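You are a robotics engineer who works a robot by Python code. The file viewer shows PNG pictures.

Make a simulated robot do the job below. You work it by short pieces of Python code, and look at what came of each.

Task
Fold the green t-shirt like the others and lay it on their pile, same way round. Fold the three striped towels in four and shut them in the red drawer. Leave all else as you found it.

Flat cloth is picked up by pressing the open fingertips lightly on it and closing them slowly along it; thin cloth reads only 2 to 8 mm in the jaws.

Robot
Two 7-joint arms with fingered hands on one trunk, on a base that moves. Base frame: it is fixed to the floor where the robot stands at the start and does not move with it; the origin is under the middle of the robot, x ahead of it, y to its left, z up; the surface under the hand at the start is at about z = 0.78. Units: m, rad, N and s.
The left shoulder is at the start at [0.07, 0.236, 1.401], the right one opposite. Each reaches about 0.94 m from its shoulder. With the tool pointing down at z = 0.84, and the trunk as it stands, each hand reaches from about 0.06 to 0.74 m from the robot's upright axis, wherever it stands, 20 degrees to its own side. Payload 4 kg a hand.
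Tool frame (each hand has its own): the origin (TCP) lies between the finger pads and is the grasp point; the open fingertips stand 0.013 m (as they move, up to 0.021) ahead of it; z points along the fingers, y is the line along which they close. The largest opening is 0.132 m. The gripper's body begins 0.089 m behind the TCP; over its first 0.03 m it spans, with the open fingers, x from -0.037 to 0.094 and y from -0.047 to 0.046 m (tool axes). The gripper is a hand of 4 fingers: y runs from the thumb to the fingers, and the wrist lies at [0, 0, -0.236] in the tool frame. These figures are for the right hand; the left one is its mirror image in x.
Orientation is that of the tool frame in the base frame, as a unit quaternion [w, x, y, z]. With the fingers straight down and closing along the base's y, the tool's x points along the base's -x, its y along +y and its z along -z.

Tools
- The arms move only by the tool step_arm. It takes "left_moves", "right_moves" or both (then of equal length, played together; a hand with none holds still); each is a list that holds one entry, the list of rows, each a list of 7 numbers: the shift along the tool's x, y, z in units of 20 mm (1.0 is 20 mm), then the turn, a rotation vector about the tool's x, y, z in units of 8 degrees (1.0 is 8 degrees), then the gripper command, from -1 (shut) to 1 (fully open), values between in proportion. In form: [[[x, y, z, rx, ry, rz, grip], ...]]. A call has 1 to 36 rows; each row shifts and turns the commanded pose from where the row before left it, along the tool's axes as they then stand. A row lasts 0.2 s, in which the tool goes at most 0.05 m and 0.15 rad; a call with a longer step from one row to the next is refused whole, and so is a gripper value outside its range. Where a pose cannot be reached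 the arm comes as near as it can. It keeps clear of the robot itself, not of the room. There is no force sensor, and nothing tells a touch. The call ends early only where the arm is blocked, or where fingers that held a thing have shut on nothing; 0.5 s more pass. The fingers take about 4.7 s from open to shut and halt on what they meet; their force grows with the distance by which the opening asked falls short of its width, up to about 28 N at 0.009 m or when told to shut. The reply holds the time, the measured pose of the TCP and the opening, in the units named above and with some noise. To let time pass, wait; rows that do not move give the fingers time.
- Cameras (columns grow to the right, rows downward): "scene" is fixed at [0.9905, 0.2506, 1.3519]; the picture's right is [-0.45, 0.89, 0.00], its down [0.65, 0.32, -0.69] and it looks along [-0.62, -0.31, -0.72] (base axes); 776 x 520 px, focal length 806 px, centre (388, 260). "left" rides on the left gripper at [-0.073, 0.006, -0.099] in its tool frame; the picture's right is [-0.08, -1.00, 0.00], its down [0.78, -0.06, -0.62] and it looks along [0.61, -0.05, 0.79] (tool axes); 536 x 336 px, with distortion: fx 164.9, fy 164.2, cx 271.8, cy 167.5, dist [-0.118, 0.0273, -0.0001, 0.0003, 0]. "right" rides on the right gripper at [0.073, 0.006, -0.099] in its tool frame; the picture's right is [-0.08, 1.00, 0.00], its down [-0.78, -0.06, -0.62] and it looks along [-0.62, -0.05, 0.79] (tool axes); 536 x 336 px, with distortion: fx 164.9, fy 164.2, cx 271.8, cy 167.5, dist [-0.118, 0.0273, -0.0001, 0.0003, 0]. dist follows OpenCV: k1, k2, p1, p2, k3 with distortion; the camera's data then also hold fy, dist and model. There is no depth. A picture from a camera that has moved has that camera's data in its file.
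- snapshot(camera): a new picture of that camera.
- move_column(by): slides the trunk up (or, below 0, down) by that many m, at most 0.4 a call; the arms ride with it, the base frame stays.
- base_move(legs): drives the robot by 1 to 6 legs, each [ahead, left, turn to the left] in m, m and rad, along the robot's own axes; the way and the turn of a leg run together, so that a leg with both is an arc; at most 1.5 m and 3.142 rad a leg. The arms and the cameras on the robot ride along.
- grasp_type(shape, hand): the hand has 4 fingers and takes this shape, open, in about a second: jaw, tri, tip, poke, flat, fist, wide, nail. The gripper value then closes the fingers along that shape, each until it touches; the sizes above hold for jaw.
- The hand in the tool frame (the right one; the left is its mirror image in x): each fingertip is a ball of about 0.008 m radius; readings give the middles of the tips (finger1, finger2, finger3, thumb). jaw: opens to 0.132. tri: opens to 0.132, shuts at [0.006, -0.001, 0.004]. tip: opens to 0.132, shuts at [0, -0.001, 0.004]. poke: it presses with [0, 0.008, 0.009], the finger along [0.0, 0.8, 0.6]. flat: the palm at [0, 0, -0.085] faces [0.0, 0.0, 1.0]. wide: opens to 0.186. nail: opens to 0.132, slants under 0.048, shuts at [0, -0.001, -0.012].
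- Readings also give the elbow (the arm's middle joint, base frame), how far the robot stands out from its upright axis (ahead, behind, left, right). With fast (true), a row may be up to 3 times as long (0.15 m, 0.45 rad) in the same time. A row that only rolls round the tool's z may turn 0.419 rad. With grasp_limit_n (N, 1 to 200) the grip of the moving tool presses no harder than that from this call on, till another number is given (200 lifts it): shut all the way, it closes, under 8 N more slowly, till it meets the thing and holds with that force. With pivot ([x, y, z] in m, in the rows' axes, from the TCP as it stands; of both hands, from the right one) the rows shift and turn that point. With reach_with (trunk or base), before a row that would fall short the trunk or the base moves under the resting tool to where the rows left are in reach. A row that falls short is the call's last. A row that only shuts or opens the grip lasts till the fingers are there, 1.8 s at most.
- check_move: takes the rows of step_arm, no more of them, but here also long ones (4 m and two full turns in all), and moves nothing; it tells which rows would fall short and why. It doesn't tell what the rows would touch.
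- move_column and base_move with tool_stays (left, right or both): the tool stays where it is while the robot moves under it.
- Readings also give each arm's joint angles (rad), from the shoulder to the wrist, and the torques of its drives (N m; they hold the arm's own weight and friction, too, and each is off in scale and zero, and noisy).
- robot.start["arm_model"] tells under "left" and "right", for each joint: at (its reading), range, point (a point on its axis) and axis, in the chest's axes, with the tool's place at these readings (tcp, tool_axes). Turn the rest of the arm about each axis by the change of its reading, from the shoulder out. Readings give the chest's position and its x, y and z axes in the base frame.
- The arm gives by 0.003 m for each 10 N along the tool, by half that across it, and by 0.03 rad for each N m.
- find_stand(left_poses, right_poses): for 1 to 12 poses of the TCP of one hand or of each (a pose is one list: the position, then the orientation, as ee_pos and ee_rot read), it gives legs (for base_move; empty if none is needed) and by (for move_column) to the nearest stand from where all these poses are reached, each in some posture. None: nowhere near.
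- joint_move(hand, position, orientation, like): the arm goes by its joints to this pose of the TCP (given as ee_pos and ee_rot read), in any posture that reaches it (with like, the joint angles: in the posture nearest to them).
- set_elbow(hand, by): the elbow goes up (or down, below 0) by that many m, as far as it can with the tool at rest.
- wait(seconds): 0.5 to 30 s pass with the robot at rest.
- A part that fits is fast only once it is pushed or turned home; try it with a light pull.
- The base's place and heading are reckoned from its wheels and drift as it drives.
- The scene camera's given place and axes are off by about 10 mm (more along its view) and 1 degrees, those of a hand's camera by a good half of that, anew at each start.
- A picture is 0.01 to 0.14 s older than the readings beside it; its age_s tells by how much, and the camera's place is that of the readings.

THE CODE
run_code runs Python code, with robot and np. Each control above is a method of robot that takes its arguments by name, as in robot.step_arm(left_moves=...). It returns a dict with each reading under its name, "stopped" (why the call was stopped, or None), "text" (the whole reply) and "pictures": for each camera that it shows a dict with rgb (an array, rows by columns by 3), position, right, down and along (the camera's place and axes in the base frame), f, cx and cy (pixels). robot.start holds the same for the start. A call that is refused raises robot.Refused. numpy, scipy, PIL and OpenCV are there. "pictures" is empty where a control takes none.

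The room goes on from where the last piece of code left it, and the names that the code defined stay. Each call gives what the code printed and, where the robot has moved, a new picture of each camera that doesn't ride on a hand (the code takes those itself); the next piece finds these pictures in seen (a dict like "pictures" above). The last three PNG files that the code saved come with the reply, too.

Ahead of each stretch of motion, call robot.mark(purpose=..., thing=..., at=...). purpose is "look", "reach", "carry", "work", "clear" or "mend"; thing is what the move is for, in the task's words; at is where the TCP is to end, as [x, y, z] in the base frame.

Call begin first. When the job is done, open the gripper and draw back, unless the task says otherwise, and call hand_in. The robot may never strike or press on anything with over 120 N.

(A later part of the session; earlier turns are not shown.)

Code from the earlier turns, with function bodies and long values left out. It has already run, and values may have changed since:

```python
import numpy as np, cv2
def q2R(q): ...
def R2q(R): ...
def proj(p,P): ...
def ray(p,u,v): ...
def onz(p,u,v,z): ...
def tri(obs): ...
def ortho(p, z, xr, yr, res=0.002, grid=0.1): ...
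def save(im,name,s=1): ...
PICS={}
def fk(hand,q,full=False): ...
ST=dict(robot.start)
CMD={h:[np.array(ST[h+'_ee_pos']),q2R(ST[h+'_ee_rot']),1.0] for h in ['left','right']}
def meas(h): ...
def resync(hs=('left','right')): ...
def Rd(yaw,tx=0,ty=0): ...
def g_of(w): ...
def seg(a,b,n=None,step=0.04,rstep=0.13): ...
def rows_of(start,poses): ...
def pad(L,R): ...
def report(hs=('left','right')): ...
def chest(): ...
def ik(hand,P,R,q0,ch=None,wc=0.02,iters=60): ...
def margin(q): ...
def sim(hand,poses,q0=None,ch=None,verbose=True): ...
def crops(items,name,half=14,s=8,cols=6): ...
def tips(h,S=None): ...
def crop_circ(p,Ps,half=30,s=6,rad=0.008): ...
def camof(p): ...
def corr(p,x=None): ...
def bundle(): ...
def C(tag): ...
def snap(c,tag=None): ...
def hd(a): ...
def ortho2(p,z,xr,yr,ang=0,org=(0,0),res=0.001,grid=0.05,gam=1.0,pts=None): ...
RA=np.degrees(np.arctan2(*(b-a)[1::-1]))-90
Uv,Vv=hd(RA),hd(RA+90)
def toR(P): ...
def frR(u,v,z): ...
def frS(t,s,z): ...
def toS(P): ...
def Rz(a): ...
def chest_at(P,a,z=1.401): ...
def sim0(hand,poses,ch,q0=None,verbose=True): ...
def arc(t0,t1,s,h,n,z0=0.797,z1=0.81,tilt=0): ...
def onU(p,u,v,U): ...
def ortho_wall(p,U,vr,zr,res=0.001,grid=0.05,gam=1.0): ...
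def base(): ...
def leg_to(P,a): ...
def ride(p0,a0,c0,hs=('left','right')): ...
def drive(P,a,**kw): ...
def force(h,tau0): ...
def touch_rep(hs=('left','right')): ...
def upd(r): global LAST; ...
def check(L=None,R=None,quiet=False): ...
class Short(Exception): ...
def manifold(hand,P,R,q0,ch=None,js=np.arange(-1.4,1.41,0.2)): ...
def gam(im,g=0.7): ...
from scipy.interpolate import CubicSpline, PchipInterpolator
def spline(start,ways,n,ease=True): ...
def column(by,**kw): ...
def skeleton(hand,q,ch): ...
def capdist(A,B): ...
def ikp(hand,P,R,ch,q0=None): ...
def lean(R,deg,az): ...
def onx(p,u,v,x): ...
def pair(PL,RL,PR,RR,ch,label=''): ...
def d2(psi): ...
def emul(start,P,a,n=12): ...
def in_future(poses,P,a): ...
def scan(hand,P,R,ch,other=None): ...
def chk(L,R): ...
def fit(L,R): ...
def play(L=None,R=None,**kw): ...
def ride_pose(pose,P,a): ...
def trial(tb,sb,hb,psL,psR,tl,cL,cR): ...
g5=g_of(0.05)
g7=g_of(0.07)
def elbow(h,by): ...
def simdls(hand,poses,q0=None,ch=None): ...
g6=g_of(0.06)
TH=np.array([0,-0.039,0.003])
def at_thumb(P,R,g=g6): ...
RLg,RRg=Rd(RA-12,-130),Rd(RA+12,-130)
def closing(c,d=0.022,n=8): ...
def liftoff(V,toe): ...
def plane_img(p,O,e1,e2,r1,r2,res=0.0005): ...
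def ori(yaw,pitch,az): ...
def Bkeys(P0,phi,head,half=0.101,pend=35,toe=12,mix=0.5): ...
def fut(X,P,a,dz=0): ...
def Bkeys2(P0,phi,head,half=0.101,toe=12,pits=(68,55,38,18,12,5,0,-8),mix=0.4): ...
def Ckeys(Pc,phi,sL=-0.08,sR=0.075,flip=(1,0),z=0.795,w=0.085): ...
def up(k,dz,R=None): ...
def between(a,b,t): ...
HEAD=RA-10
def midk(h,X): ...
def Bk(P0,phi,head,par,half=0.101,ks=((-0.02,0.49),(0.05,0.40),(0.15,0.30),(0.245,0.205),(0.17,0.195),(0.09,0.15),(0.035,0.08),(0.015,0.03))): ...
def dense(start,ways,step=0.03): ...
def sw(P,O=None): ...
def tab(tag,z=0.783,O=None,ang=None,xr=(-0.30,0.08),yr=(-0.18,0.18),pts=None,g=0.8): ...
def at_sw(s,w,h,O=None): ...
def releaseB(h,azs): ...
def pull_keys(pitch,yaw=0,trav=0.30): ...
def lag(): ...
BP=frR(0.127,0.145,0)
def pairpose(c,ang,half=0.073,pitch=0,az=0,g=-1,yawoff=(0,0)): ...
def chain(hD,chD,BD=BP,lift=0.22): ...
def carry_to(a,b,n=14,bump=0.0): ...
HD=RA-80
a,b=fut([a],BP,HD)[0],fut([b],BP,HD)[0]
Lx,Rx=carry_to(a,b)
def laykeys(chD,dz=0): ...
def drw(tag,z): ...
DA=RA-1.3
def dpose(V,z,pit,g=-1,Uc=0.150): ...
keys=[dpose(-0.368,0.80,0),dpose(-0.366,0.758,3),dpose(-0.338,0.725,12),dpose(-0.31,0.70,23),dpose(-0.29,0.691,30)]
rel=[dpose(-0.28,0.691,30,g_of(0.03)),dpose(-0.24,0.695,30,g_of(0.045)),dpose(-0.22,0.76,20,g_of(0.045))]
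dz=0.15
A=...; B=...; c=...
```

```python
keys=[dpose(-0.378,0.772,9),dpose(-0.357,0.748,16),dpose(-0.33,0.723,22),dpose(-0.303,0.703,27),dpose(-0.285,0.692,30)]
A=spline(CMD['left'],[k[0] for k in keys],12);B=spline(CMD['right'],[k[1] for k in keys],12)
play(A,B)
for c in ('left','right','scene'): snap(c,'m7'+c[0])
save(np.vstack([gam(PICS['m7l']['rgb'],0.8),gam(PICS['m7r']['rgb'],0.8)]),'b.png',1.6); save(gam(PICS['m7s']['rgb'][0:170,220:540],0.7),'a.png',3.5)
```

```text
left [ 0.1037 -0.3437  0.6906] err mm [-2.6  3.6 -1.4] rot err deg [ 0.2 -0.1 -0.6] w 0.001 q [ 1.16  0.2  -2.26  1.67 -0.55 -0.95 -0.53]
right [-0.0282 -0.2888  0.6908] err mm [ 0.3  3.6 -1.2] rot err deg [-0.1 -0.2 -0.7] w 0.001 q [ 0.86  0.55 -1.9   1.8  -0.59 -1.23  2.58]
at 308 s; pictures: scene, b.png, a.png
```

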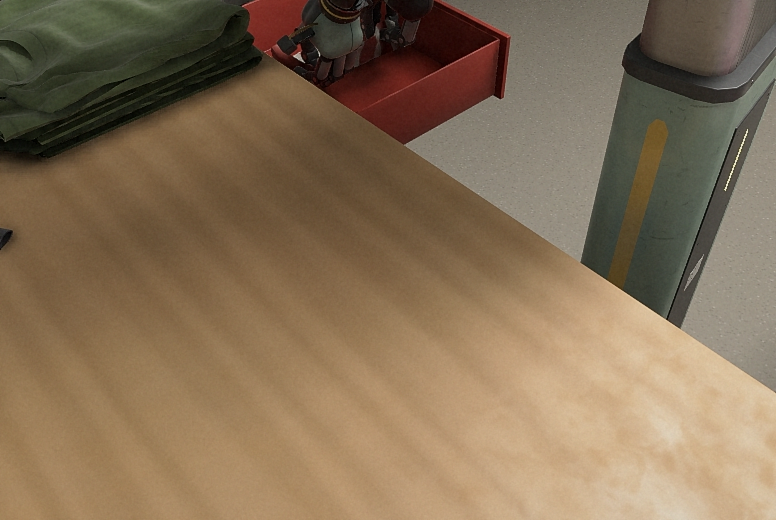

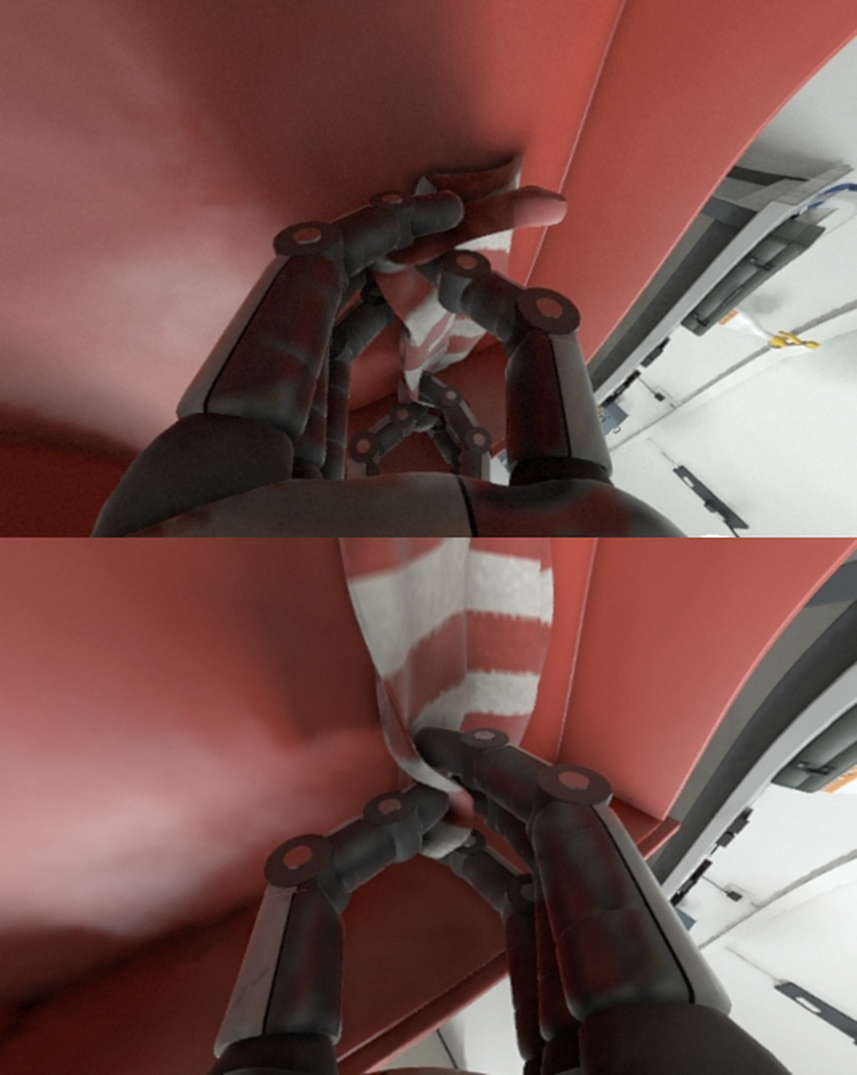

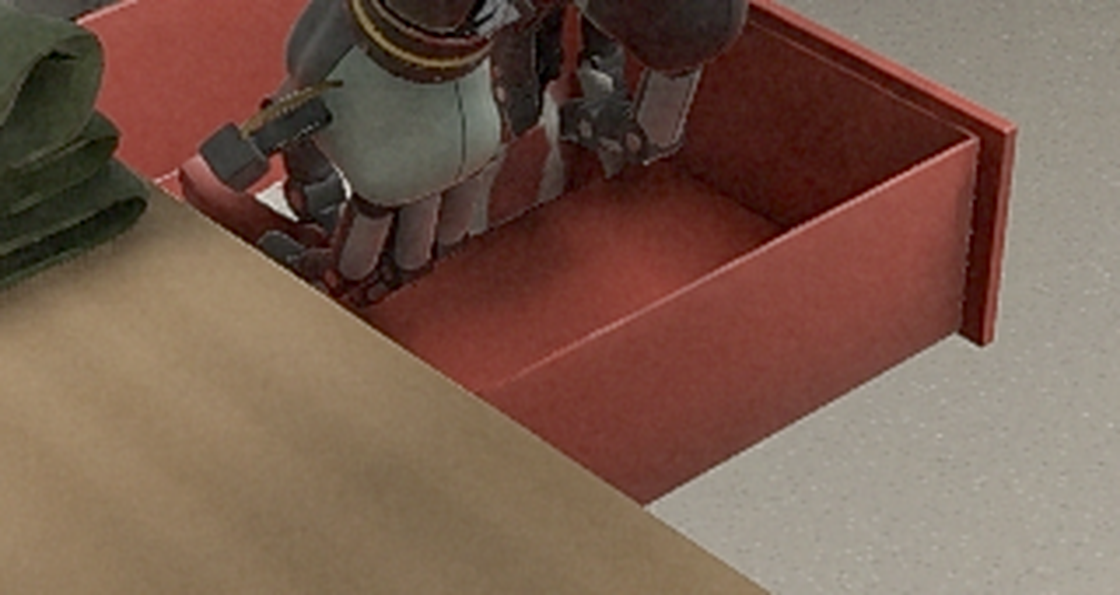

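```python
rel=[dpose(-0.283,0.691,30,g_of(0.012)),dpose(-0.279,0.691,30,g_of(0.028)),dpose(-0.271,0.692,30,g_of(0.04)),dpose(-0.258,0.693,30,g_of(0.045)),dpose(-0.244,0.695,30,g_of(0.045)),dpose(-0.23,0.703,29,g_of(0.045)),dpose(-0.222,0.725,26,g_of(0.045)),dpose(-0.225,0.76,22,g_of(0.045)),dpose(-0.24,0.80,18,g_of(0.045)),dpose(-0.26,0.83,15,g_of(0.045))]
A=[k[0] for k in rel];B=[k[1] for k in rel]
robot.mark(purpose='clear',thing='red striped towel',at=[float(x) for x in (A[-1][0]+B[-1][0])/2])
play(A,B)
for c in ('left','right','scene'): snap(c,'m8'+c[0])
save(np.vstack([gam(PICS['m8l']['rgb'],0.8),gam(PICS['m8r']['rgb'],0.8)]),'b.png',1.6); save(gam(PICS['m8s']['rgb'][0:170,220:540],0.7),'a.png',3.5)
```

```text
left [ 0.1152 -0.322   0.8287] err mm [-0.6  2.2 -1.3] rot err deg [ 0.1  0.  -0.5] w 0.0438 q [ 1.36  0.28 -1.91  1.97 -1.25 -0.6  -0.11]
right [-0.0194 -0.2645  0.8274] err mm [-0.4  4.7 -2.6] rot err deg [-0.1 -0.1 -0.4] w 0.0445 q [-0.23 -0.02 -0.21  2.19 -0.85 -1.79  1.21]
at 310 s; pictures: scene, b.png, a.png
```

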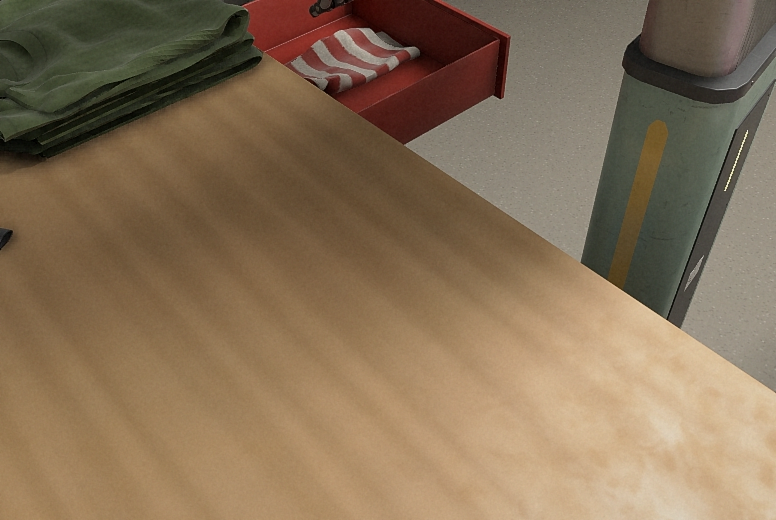

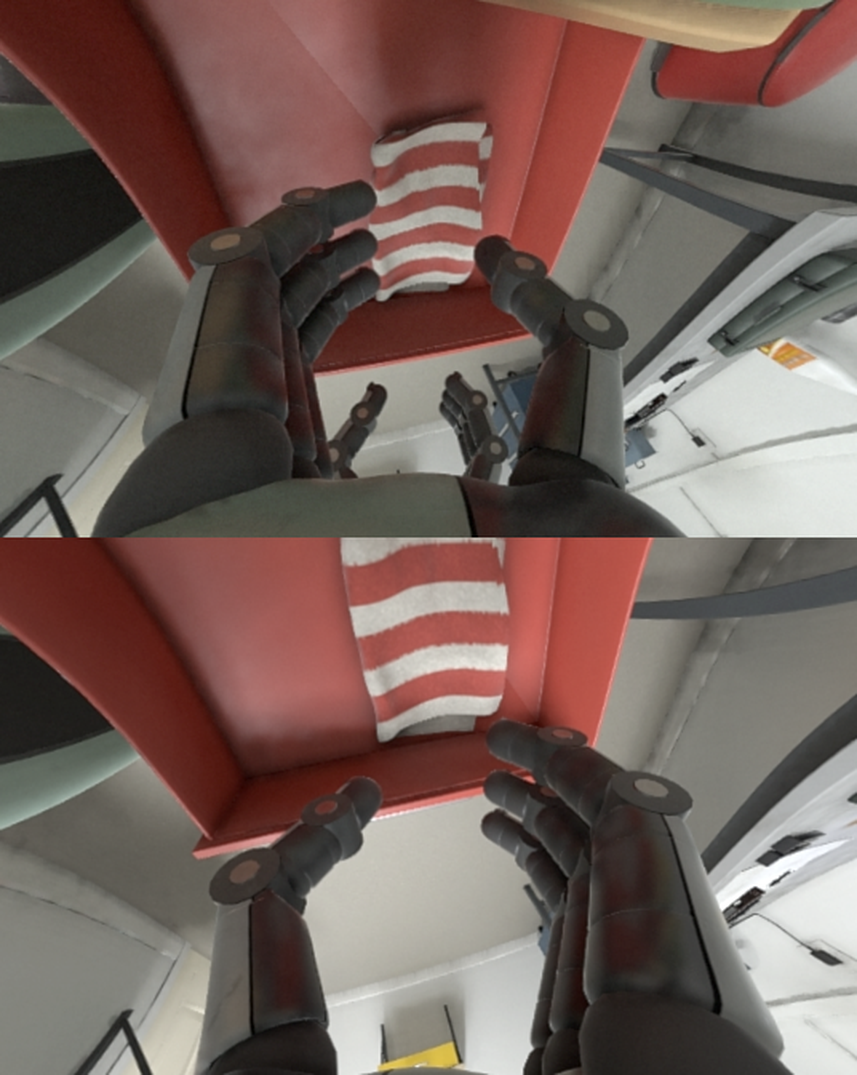

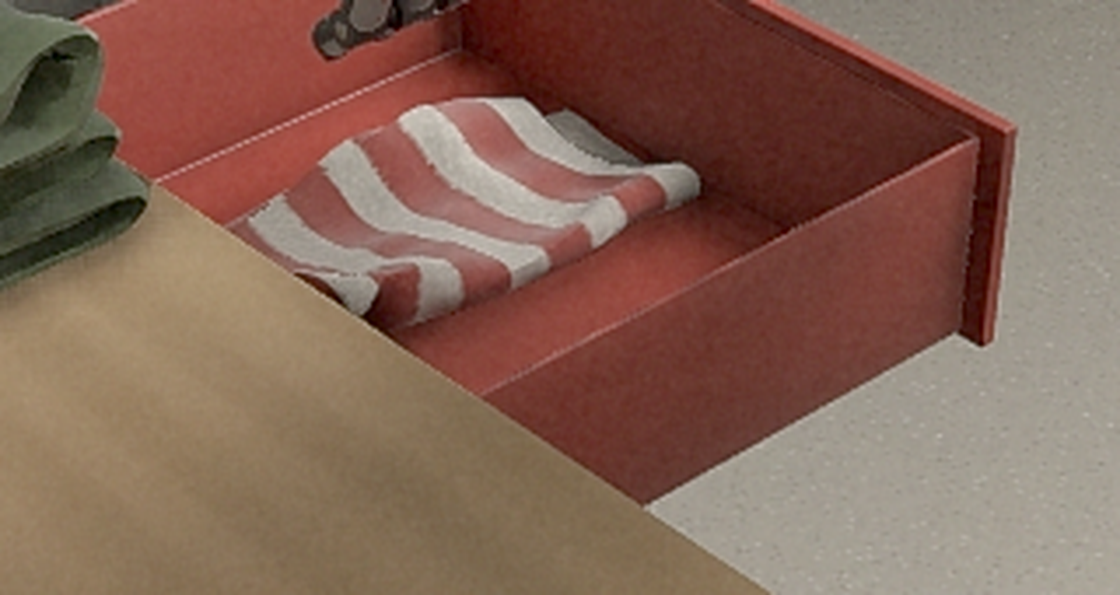

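```python
def drw(tag,z,res=0.0007): return ortho2(C(tag),z,(-0.01,0.32),(-0.45,-0.17),ang=RA,res=res,gam=0.7)
save(np.hstack([drw('m8l',0.672),drw('m8r',0.672),drw('m8s',0.672)]),'a.png',1.25)
save(np.hstack([cv2.resize(gam(PICS['m8l']['rgb'][60:200,210:330],0.6),None,fx=6,fy=6,interpolation=cv2.INTER_CUBIC),cv2.resize(gam(PICS['m8r']['rgb'][0:140,205:325],0.6),None,fx=6,fy=6,interpolation=cv2.INTER_CUBIC)]),'b.png',1)
save(cv2.resize(gam(PICS['m8s']['rgb'][15:105,275:435],0.6),None,fx=8,fy=8,interpolation=cv2.INTER_CUBIC),'c.png')
```

```text
at 310 s; pictures: a.png, b.png, c.png
```

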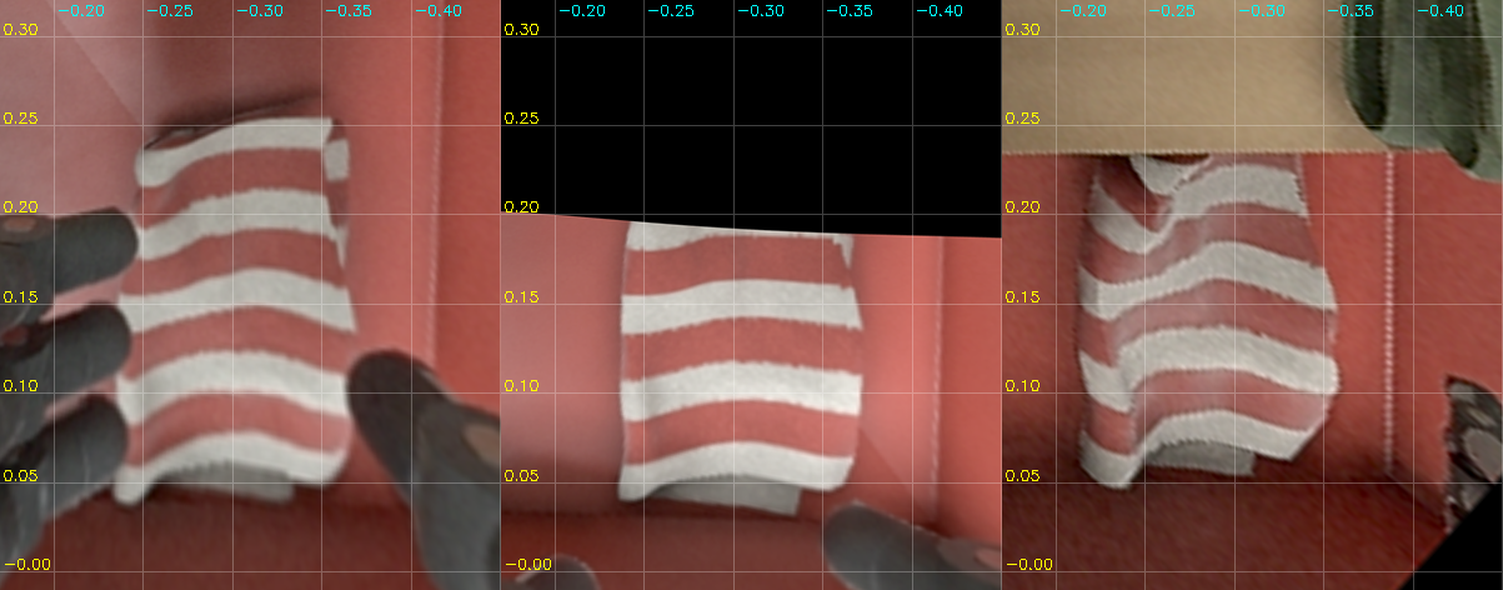

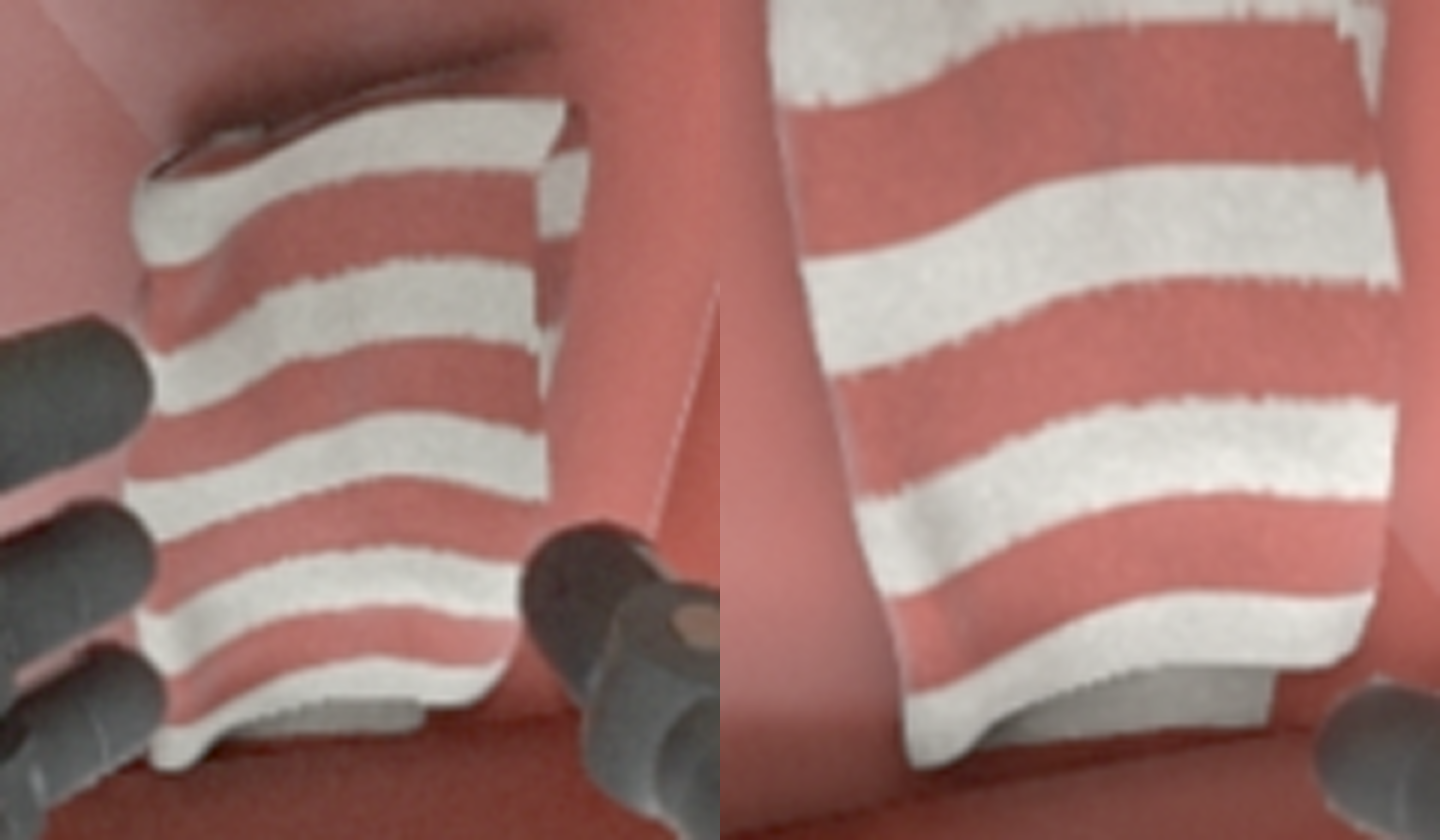

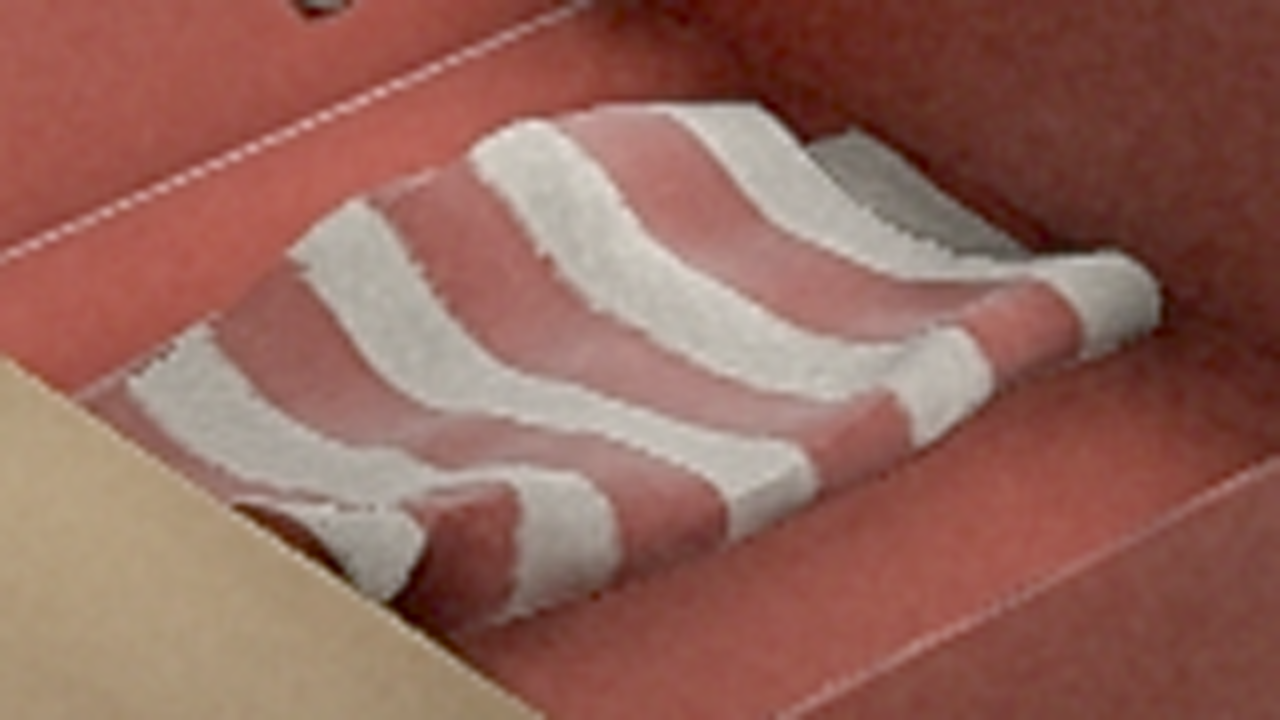

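```python
tags=['n5l','n5r','left6','right6','left8','left9','left10','left11','n0l']
ims=[]
for t in tags:
    im=PICS[t]['rgb'].copy()
    cv2.putText(im,t+str(toR(C(t)['position'])),(5,15),0,0.5,(255,255,0),1); ims.append(im)
save(np.vstack([np.hstack(ims[i:i+3]) for i in range(0,9,3)]),'a.png',1)
save(np.hstack([ortho_wall(C(t),0.90,(-0.2,0.45),(1.02,1.38),res=0.0015) for t in ('n5l','n5r','right6')]),'b.png',1.2)
print(TH,g5,g6,g7,np.round(RLg,2))
```

```text
[ 0.    -0.039  0.003] -0.24242424242424243 -0.09090909090909094 0.06060606060606055 [[ 0.54 -0.54  0.64]
 [ 0.84  0.35 -0.42]
 [ 0.    0.77  0.64]]
at 310 s; pictures: a.png, b.png
```

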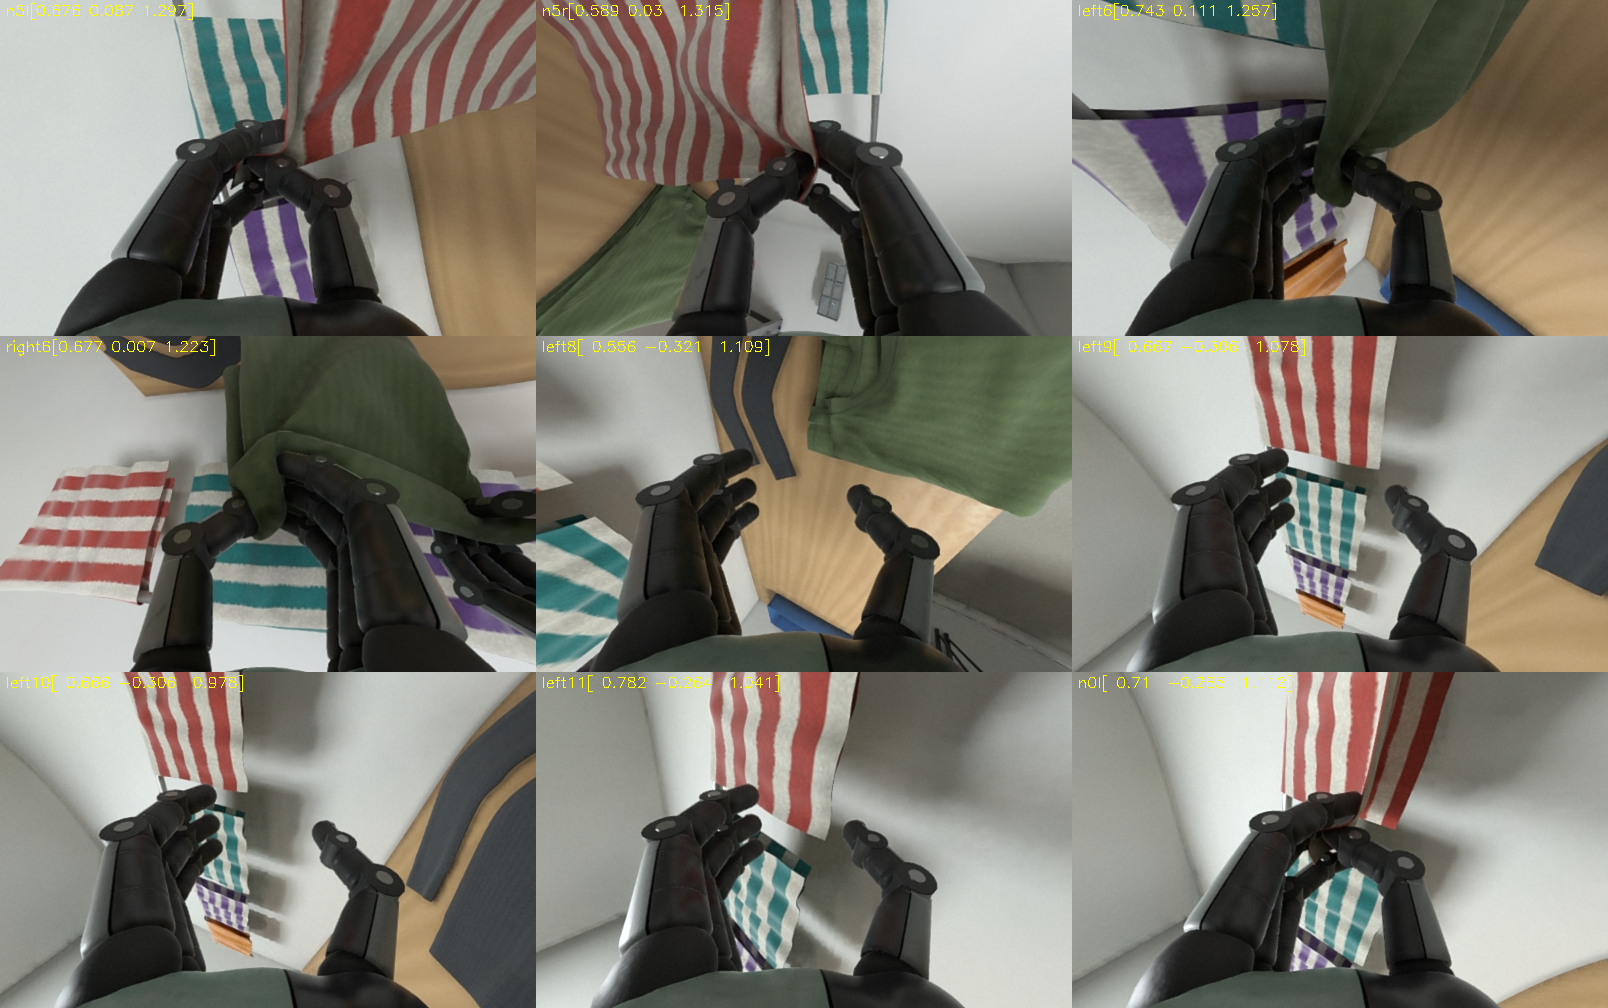

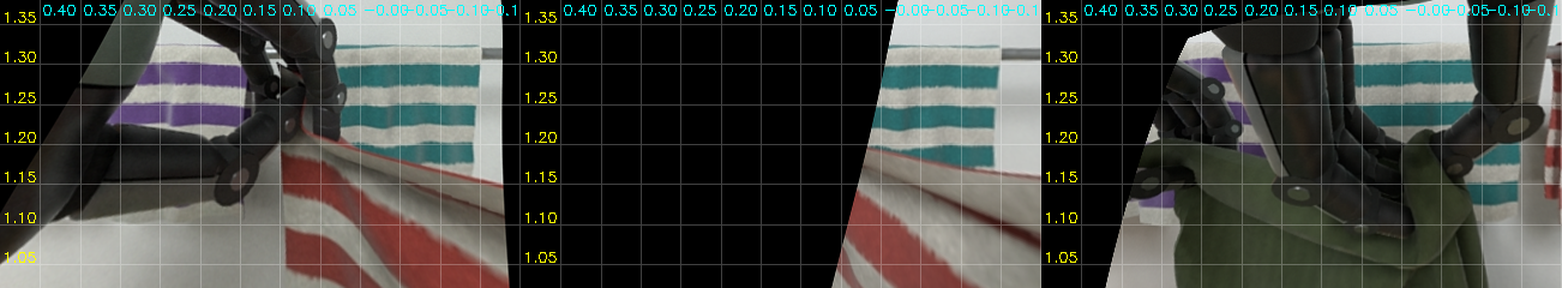

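```python
def chest_now(): return (np.array(ST['chest position']),Rz(base()[1]))
def jpath(h,goal,qlike,n=24,bump=0.0,g=None):
    ch=chest_now(); q0=np.array(ST[h+'_joint angles']); q1,e1,e2=ik(h,goal[0],goal[1],qlike,ch,iters=100)
    out=[]; p0,R0=fk(h,q0); p1,R1=fk(h,q1)
    d0=CMD[h][0]-(ch[1]@p0+ch[0]); d1=goal[0]-(ch[1]@p1+ch[0])
    for t in np.arange(1,n+1)/n:
        t=0.6*t+0.4*(0.5-0.5*np.cos(np.pi*t)); p,Rm=fk(h,q0+(q1-q0)*t)
        out.append((ch[1]@p+ch[0]+d0*(1-t)+d1*t+np.array([0,0,bump*np.sin(np.pi*t)]),ch[1]@Rm,CMD[h][2]+(goal[2]-CMD[h][2])*t))
    out[-1]=goal
    return out,q1
qL=np.array([0.12,0.3,-0.56,1.75,0.47,0.29,0.27]);qR=np.array([0.04,0.04,-0.36,1.75,0.16,0.31,0.02])
resync(); CMD['left'][2]=CMD['right'][2]=g_of(0.045)
gl=fut([(frR(0.70,0.078,1.10),Rd(RA-12,-112),g6)],BP,HEAD)[0]; gr=fut([(frR(0.70,-0.122,1.10),Rd(RA+12,-112),g6)],BP,HEAD)[0]
A,q1=jpath('left',gl,qL,22);B,q2=jpath('right',gr,qR,22); print(np.round(q1,2),np.round(q2,2))
for a,b in list(zip(A,B))[::2]: print(toR(a[0]),toR(b[0]),round(np.linalg.norm(a[0]-b[0]),3),np.round(a[1][:,2],2),np.round(b[1][:,2],2))
print(chk(A,B)); print(np.round(simdls('left',A)[-1],2),np.round(simdls('right',B)[-1],2))
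```

```text
[-0.01  0.1  -0.8   1.91  0.74  0.15 -0.14] [-0.11  0.34 -0.19  1.96 -0.02  0.2   0.33]
[ 0.19  -0.245  0.825] [ 0.084 -0.261  0.827] 0.107 [-0.16 -0.18 -0.97] [-0.06 -0.28 -0.96]
[ 0.112 -0.213  0.83 ] [ 0.103 -0.279  0.828] 0.068 [-0.32 -0.02 -0.95] [ 0.02 -0.36 -0.93]
[ 0.026 -0.183  0.858] [ 0.122 -0.304  0.834] 0.156 [-0.51  0.15 -0.85] [ 0.1  -0.46 -0.88]
[-0.055 -0.168  0.914] [ 0.139 -0.334  0.848] 0.264 [-0.71  0.27 -0.65] [ 0.18 -0.57 -0.8 ]
[-0.113 -0.179  0.994] [ 0.15  -0.368  0.871] 0.346 [-0.88  0.29 -0.37] [ 0.23 -0.7  -0.68]
[-0.131 -0.221  1.077] [ 0.153 -0.403  0.903] 0.38 [-0.98  0.18 -0.07] [ 0.26 -0.81 -0.52]
[-0.102 -0.283  1.142] [ 0.147 -0.435  0.94 ] 0.355 [-0.98 -0.03  0.2 ] [ 0.26 -0.9  -0.34]
[-0.035 -0.348  1.174] [ 0.133 -0.46   0.982] 0.279 [-0.88 -0.31  0.37] [ 0.24 -0.96 -0.15]
[ 0.053 -0.397  1.172] [ 0.115 -0.476  1.022] 0.181 [-0.7  -0.56  0.44] [ 0.22 -0.98  0.03]
[ 0.145 -0.42   1.148] [ 0.096 -0.483  1.058] 0.12 [-0.5  -0.75  0.43] [ 0.2  -0.96  0.19]
[ 0.225 -0.421  1.116] [ 0.078 -0.484  1.088] 0.163 [-0.3  -0.87  0.4 ] [ 0.18 -0.93  0.32]
[('left ', 'row 5, 6, 7, 8, 9, 10, 11, 12, 13, 14, 15, 16, 17, 18, 19, 20 (row 5: the arm would meet t')]
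[ 0.07  0.17 -0.91  1.89  0.88  0.11 -0.08] [-0.09  0.43 -0.29  1.96  0.12  0.19  0.39]
at 310 s; pictures: scene
```

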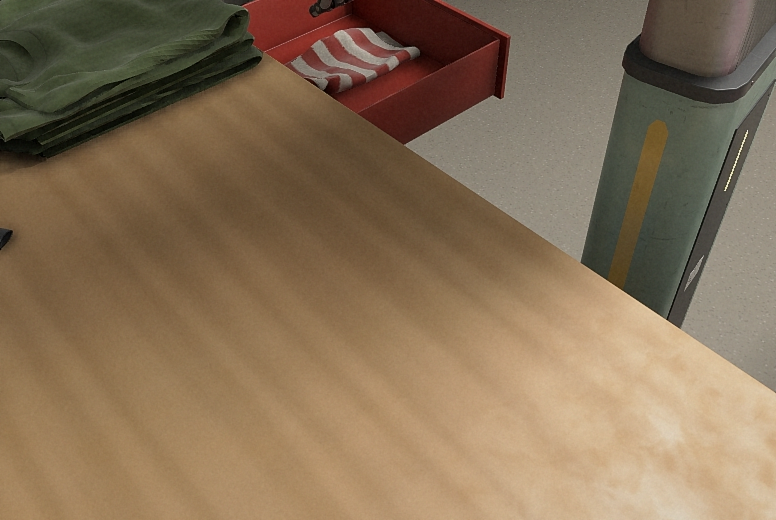

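```python
def ypath(h,keys,n):
    """keys: (p,yaw,pitch,az,g) with unwrapped angles; first key is the start"""
    P=np.array([k[0] for k in keys]); Y=np.array([k[1:] for k in keys],float)
    d=np.linalg.norm(np.diff(P,axis=0),axis=1)+0.0025*np.hypot(np.diff(Y[:,0]),np.diff(Y[:,1]))+1e-4; s=np.r_[0,np.cumsum(d)];s/=s[-1]
    cp=PchipInterpolator(s,P); cy=PchipInterpolator(s,Y); out=[]
    for t in np.arange(1,n+1)/n:
        t=min(1,0.7*t+0.3*(0.5-0.5*np.cos(np.pi*t))); y=cy(t); out.append((cp(t),ori(y[0],y[1],y[2]),float(y[3])))
    return out
dh=base()[1]-HEAD
print(dh,toR(gl[0]),toR(gr[0]))
for yl in (RA-12+dh,RA-12+dh+360):
  for frac,pm in ((0.6,25),(0.85,30),(0.5,55)):
    y0=DA+90
    A=ypath('left',[(CMD['left'][0],y0,15,DA-90,g_of(0.045)),(frR(0.27,-0.34,0.98),y0+(yl-y0)*frac,pm,DA-98,g6),(gl[0],yl,112,RA-12+dh,g6)],28)
    B=ypath('right',[(CMD['right'][0],DA-90,15,DA-90,g_of(0.045)),(frR(0.03,-0.38,0.95),DA-75,55,DA-70,g6),(gr[0],RA+12+dh,112,RA+12+dh,g6)],28)
    print(round(yl-y0),frac,pm,chk(A,B),np.round(simdls('left',A)[-1],2),np.round(simdls('right',B)[-1],2))
```

```text
-70.31053717685356 [ 0.259 -0.416  1.1  ] [ 0.071 -0.484  1.1  ]
-171 0.6 25 [('left ', "row 23, 24, 25, 26, 27, 28 (row 23: the arm would meet the robot's body; short by 0.008 m ")] [ 1.41 -0.4  -2.57  1.22 -1.47 -0.54 -1.03] [ 0.27  0.83 -0.97  1.93  0.76  0.09  0.66]
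-171 0.85 30 [('left ', 'row 23, 24, 25, 26, 27, 28 (row 23: joint 3, 5 at its end (1 is at the shoulder); short by')] [ 1.3   0.25 -2.01  1.88 -1.11 -2.01 -3.  ] [ 0.27  0.83 -0.97  1.93  0.76  0.09  0.66]
-171 0.5 55 [('left ', 'row 26, 27, 28 (row 26: joint 6, 7 at its end (1 is at the shoulder); short by 0.009 m and')] [ 1.35  0.23 -2.07  1.88 -1.04 -2.01 -3.  ] [ 0.27  0.83 -0.97  1.93  0.76  0.09  0.66]
189 0.6 25 [('left ', 'row 22, 27, 28 (row 22: joint 5, 7 at its end (1 is at the shoulder); short by 0.005 m and')] [ 1.58  0.11 -2.36  1.92 -0.63 -2.01  2.96] [ 0.27  0.83 -0.97  1.93  0.76  0.09  0.66]
189 0.85 30 [('left ', 'row 27, 28 (row 27: joint 3, 6 at its end (1 is at the shoulder); short by 0.004 m and 0.0')] [ 1.6   0.08 -2.4   1.93 -0.56 -2.01  2.93] [ 0.27  0.83 -0.97  1.93  0.76  0.09  0.66]
189 0.5 55 [] [ 1.71 -0.04 -2.57  1.94 -0.22 -2.01  2.78] [ 0.27  0.83 -0.97  1.93  0.76  0.09  0.66]
at 310 s; pictures: scene
```

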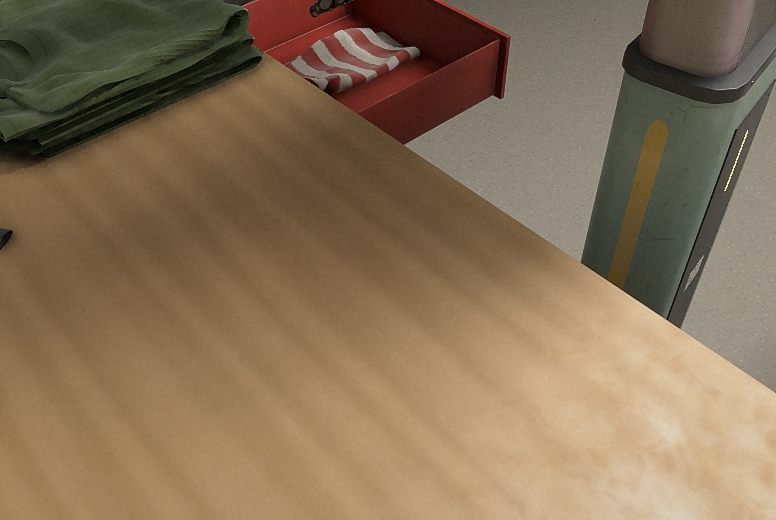

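```python
yl=RA-12+dh+360; y0=DA+90
gl2=fut([(frR(0.70,0.078,1.08),Rd(RA-12,-70),g6)],BP,HEAD)[0]; gr2=fut([(frR(0.70,-0.122,1.10),Rd(RA+12,-105),g6)],BP,HEAD)[0]
A=ypath('left',[(CMD['left'][0],y0,15,DA-90,g_of(0.045)),(frR(0.235,-0.29,0.91),y0+15,18,DA-92,g6),(frR(0.28,-0.36,1.01),y0+(yl-y0)*0.55,35,DA-96,g6),(gl2[0],yl,70,RA-12+dh,g6)],26)
B=ypath('right',[(CMD['right'][0],DA-90,15,DA-90,g_of(0.045)),(frR(0.04,-0.38,0.95),DA-78,55,DA-72,g6),(gr2[0],RA+12+dh,105,RA+12+dh,g6)],26)
r=robot.check_move(left_moves=[rows_of(CMD['left'],A)],right_moves=[rows_of(CMD['right'],B)]); print(r['text'])
print(np.round(simdls('left',A)[-1],2),np.round(simdls('right',B)[-1],2))
ch=chest_now()
for q in ikp('left',gl2[0],gl2[1],ch): print(np.round(q,2))
# clearance of the left camera from the table edge and the pile on the way up
for a in A[:12:2]: print(toR(a[0]),toR(a[0]+a[1]@np.array([-0.094,0.006,-0.1])))
```

```text
left hand would fall short: row 23, 24, 25, 26 (row 23: joint 5, 7 at its end (1 is at the shoulder); short by 0.006 m and 0.105 rad; another posture of the arm reaches the last pose; with reach_with the robot looks for a place from which the rows are in reach)
left fingertips at the last pose, as now bent (base frame): [[0.068, -0.49, 1.106], [0.09, -0.495, 1.107], [0.112, -0.5, 1.106], [0.095, -0.473, 1.048]]
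right fingertips at the last pose, as now bent (base frame): [[-0.084, -0.471, 1.131], [-0.106, -0.475, 1.131], [-0.129, -0.48, 1.131], [-0.104, -0.49, 1.071]]
[ 0.77  0.33 -0.94  2.14 -1.47 -1.74  2.42] [ 0.87  0.98 -1.74  1.99  1.09 -0.19  0.82]
[ 0.84  0.39 -1.04  2.16 -1.3  -1.7   2.37]
[ 0.95  0.47 -1.19  2.18 -1.04 -1.66  2.26]
[ 1.05  0.52 -1.34  2.2  -0.78 -1.64  2.14]
[ 1.15  0.56 -1.49  2.21 -0.52 -1.62  2.01]
[ 1.24  0.57 -1.64  2.21 -0.26 -1.61  1.87]
[ 1.34  0.56 -1.78  2.22  0.   -1.61  1.74]
[ 1.43  0.54 -1.93  2.21  0.26 -1.61  1.61]
[ 1.51  0.49 -2.07  2.21  0.52 -1.62  1.47]
[ 1.58  0.43 -2.2   2.2   0.78 -1.64  1.34]
[ 1.65  0.34 -2.32  2.18  1.04 -1.66  1.22]
[ 1.72  0.24 -2.44  2.16  1.3  -1.7   1.12]
[ 0.225 -0.265  0.845] [ 0.319 -0.232  0.939]
[ 0.23  -0.278  0.881] [ 0.324 -0.234  0.971]
[ 0.235 -0.291  0.912] [ 0.327 -0.232  0.996]
[ 0.243 -0.305  0.935] [ 0.327 -0.227  1.011]
[ 0.252 -0.319  0.956] [ 0.322 -0.219  1.02 ]
[ 0.263 -0.333  0.974] [ 0.308 -0.213  1.025]
at 310 s; pictures: scene
```

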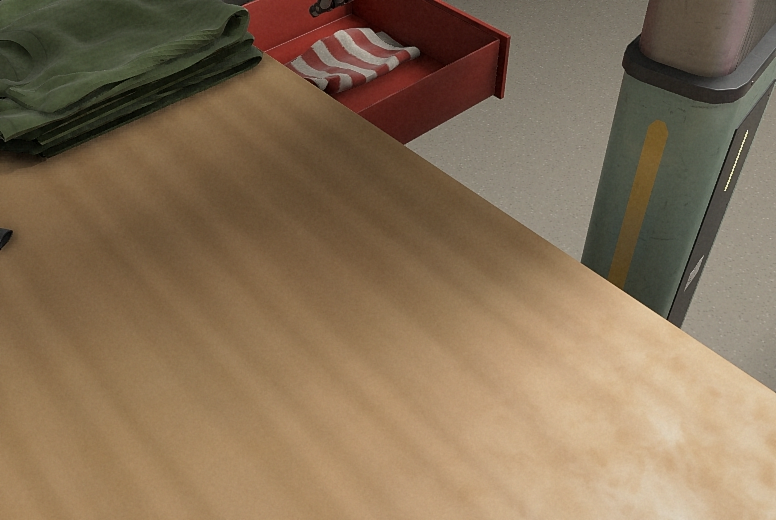

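```python
PLm=frR(0.265,-0.44,1.03); azm=RA-101
yl=azm+360
A=ypath('left',[(CMD['left'][0],y0,15,DA-90,g_of(0.045)),(frR(0.235,-0.30,0.90),y0+15,22,DA-94,g6),(frR(0.26,-0.38,0.98),y0+(yl-y0)*0.5,45,azm,g6),(PLm,yl,66,azm,g6)],25)
gr2=fut([(frR(0.71,-0.135,1.07),Rd(RA+12,-100),g6)],BP,HEAD)[0]
B=ypath('right',[(CMD['right'][0],DA-90,15,DA-90,g_of(0.045)),(frR(0.04,-0.40,0.93),DA-86,52,DA-82,g6),(gr2[0],RA+4+dh,100,RA+4+dh,g6)],25)
print(chk(A,B))
sa,sb=simdls('left',A),simdls('right',B); print(np.round(np.hstack([sa,sb])[2::3],2))
for q in ikp('left',A[-1][0],A[-1][1],ch,qL): print(np.round(q,2),toR(ch[1]@fk('left',q,True)[2][3]+ch[0]))
```

```text
[]
[[ 1.43  0.32 -1.85  2.02 -1.29 -0.58  0.03 -0.18  0.07 -0.21  2.2  -0.88 -1.72  1.27]
 [ 1.47  0.38 -1.79  2.07 -1.31 -0.61  0.23 -0.09  0.24 -0.27  2.23 -0.92 -1.61  1.43]
 [ 1.47  0.46 -1.74  2.11 -1.28 -0.71  0.5   0.15  0.62 -0.55  2.24 -0.92 -1.45  1.83]
 [ 1.42  0.55 -1.68  2.15 -1.18 -0.83  0.79  1.23  0.92 -1.87  2.27 -0.37 -1.33  2.21]
 [ 1.34  0.64 -1.61  2.17 -1.01 -0.95  1.02  1.93  0.38 -2.57  2.27 -0.24 -1.39  2.91]
 [ 1.24  0.72 -1.55  2.18 -0.72 -1.04  1.16  2.    0.12 -2.57  2.27 -0.37 -1.6   3.  ]
 [ 1.15  0.77 -1.55  2.17 -0.33 -1.07  1.21  1.99  0.04 -2.57  2.22 -0.46 -1.78  3.  ]
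 [ 1.08  0.78 -1.58  2.15  0.04 -1.05  1.26  1.98  0.01 -2.57  2.16 -0.52 -1.91  3.  ]]
[ 0.   -0.01 -0.36  2.15  0.   -1.01 -0.01] [0.363 0.083 0.953]
at 310 s; pictures: scene
```

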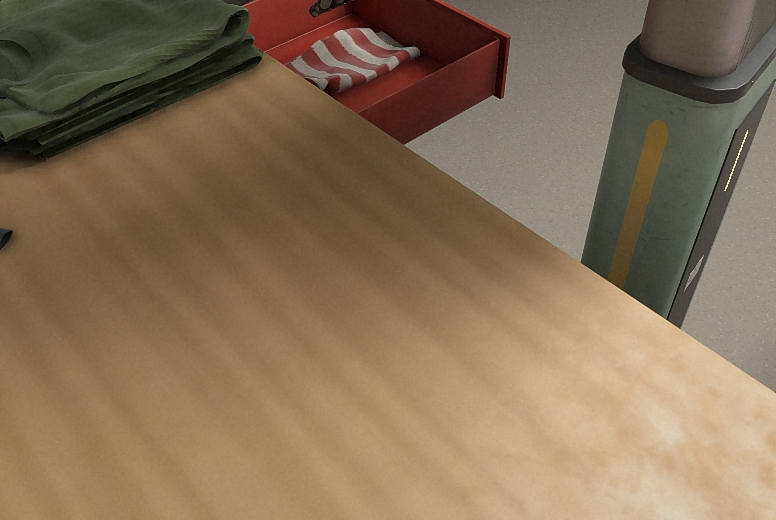

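```python
gr2=fut([(frR(0.70,-0.13,1.08),Rd(RA+12,-105),g6)],BP,HEAD)[0]
Bj,q2=jpath('right',gr2,qR,24)
for k in (0.0,0.3,0.5):
    B=[(b[0]-k*0.08*np.sin(np.pi*(i+1)/24)*Uv,b[1],b[2]) for i,b in enumerate(Bj)]
    PLm=frR(0.285,-0.44,1.035); azm=RA-99; yl=azm+360
    A=ypath('left',[(CMD['left'][0],y0,15,DA-90,g_of(0.045)),(frR(0.25,-0.29,0.92),y0+8,20,DA-92,g6),(frR(0.32,-0.37,1.0),y0+(yl-y0)*0.45,45,azm+4,g6),(PLm,yl,66,azm,g6)],24)
    print(k,chk(A,B),np.round(simdls('left',A)[-1],2),np.round(simdls('right',B)[-1],2))
for a in A[:12:2]: print(toR(a[0]),toR(a[0]+a[1]@np.array([-0.094,0.006,-0.1])))
```

```text
0.0 [] [ 1.08  0.81 -1.59  2.16  0.11 -1.05  1.33] [-0.11  0.48 -0.27  2.    0.08  0.07  0.43]
0.3 [] [ 1.08  0.81 -1.59  2.16  0.11 -1.05  1.33] [-0.15  0.24 -0.04  2.   -0.22  0.07  0.29]
0.5 [] [ 1.08  0.81 -1.59  2.16  0.11 -1.05  1.33] [-0.14  0.06  0.12  1.99 -0.45  0.04  0.2 ]
[ 0.228 -0.265  0.849] [ 0.322 -0.234  0.943]
[ 0.239 -0.278  0.892] [ 0.334 -0.238  0.983]
[ 0.253 -0.293  0.925] [ 0.347 -0.24   1.01 ]
[ 0.27  -0.31   0.948] [ 0.36  -0.237  1.022]
[ 0.288 -0.329  0.968] [ 0.367 -0.231  1.022]
[ 0.306 -0.349  0.984] [ 0.363 -0.227  1.014]
at 310 s; pictures: scene
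```

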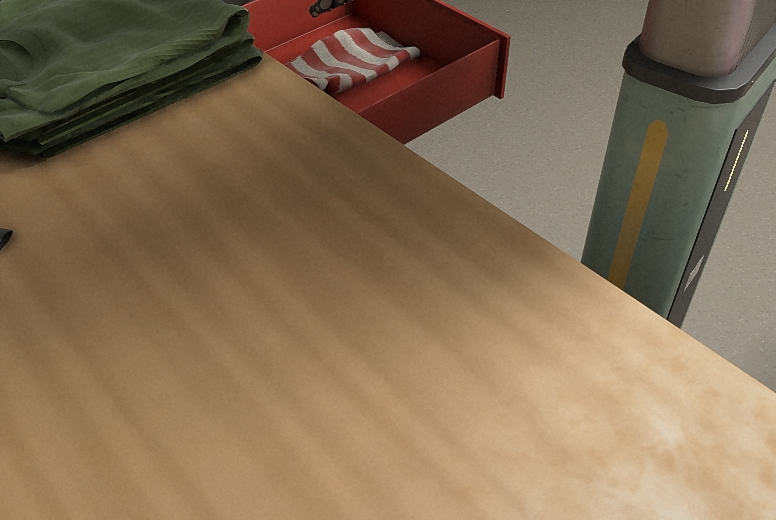

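```python
B=[(b[0]-0.15*0.08*np.sin(np.pi*(i+1)/24)*Uv,b[1],b[2]) for i,b in enumerate(Bj)]
robot.mark(purpose='reach',thing='teal striped towel',at=[float(x) for x in frR(0.88,-0.02,1.14)])
play(A,B)
ez=ST['left_elbow'][2]; print(ez)
if ez>1.03: elbow('left',0.975-ez)
print(toR(ST['left_elbow']),toR(ST['right_elbow']))
drive(frR(0.135,0.14,0),HEAD); resync(); CMD['left'][2]=CMD['right'][2]=g6
for c in ('left','right','scene'): snap(c,'t0'+c[0])
save(np.vstack([gam(PICS['t0l']['rgb'],0.9),gam(PICS['t0r']['rgb'],0.9)]),'b.png',1.8)
print(toR(meas('left')[0]),toR(meas('right')[0]))
```

```text
left [ 0.1098 -0.5122  1.0348] err mm [ 0.3  0.5 -0.2] rot err deg [ 0.2 -0.   0.1] w 0.0593 q [ 1.25  0.81 -1.76  2.18  0.13 -1.07  1.44]
right [-0.1143 -0.4783  1.0812] err mm [-0.  -1.5  1.2] rot err deg [-0.  -0.1 -0. ] w 0.0592 q [-0.14  0.35 -0.15  2.   -0.08  0.07  0.35]
1.2109
left elbow [0.4721, -0.1209, 0.9751] [ 0.16  0.34 -0.55  2.18  0.07 -1.03  0.36] None
[0.484 0.055 0.975] [-0.207  0.032  0.972]
base [0.138 0.144 0.   ] -30.25 wanted [0.135 0.14  0.   ] -30.87
left [ 0.7238 -0.1756  1.0351] err mm [-5.6 -4.7  0.1] rot err deg [-0.1  0.  -0.1] w 0.0593 q [ 0.16  0.34 -0.55  2.18  0.07 -1.03  0.36]
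right [ 0.6183 -0.3757  1.0804] err mm [-4.1 -5.   0.4] rot err deg [ 0.  -0.  -0.1] w 0.0592 q [-0.14  0.35 -0.15  2.   -0.08  0.07  0.35]
[0.739 0.094 1.035] [ 0.712 -0.131  1.08 ]
at 326 s; pictures: scene, b.png
```

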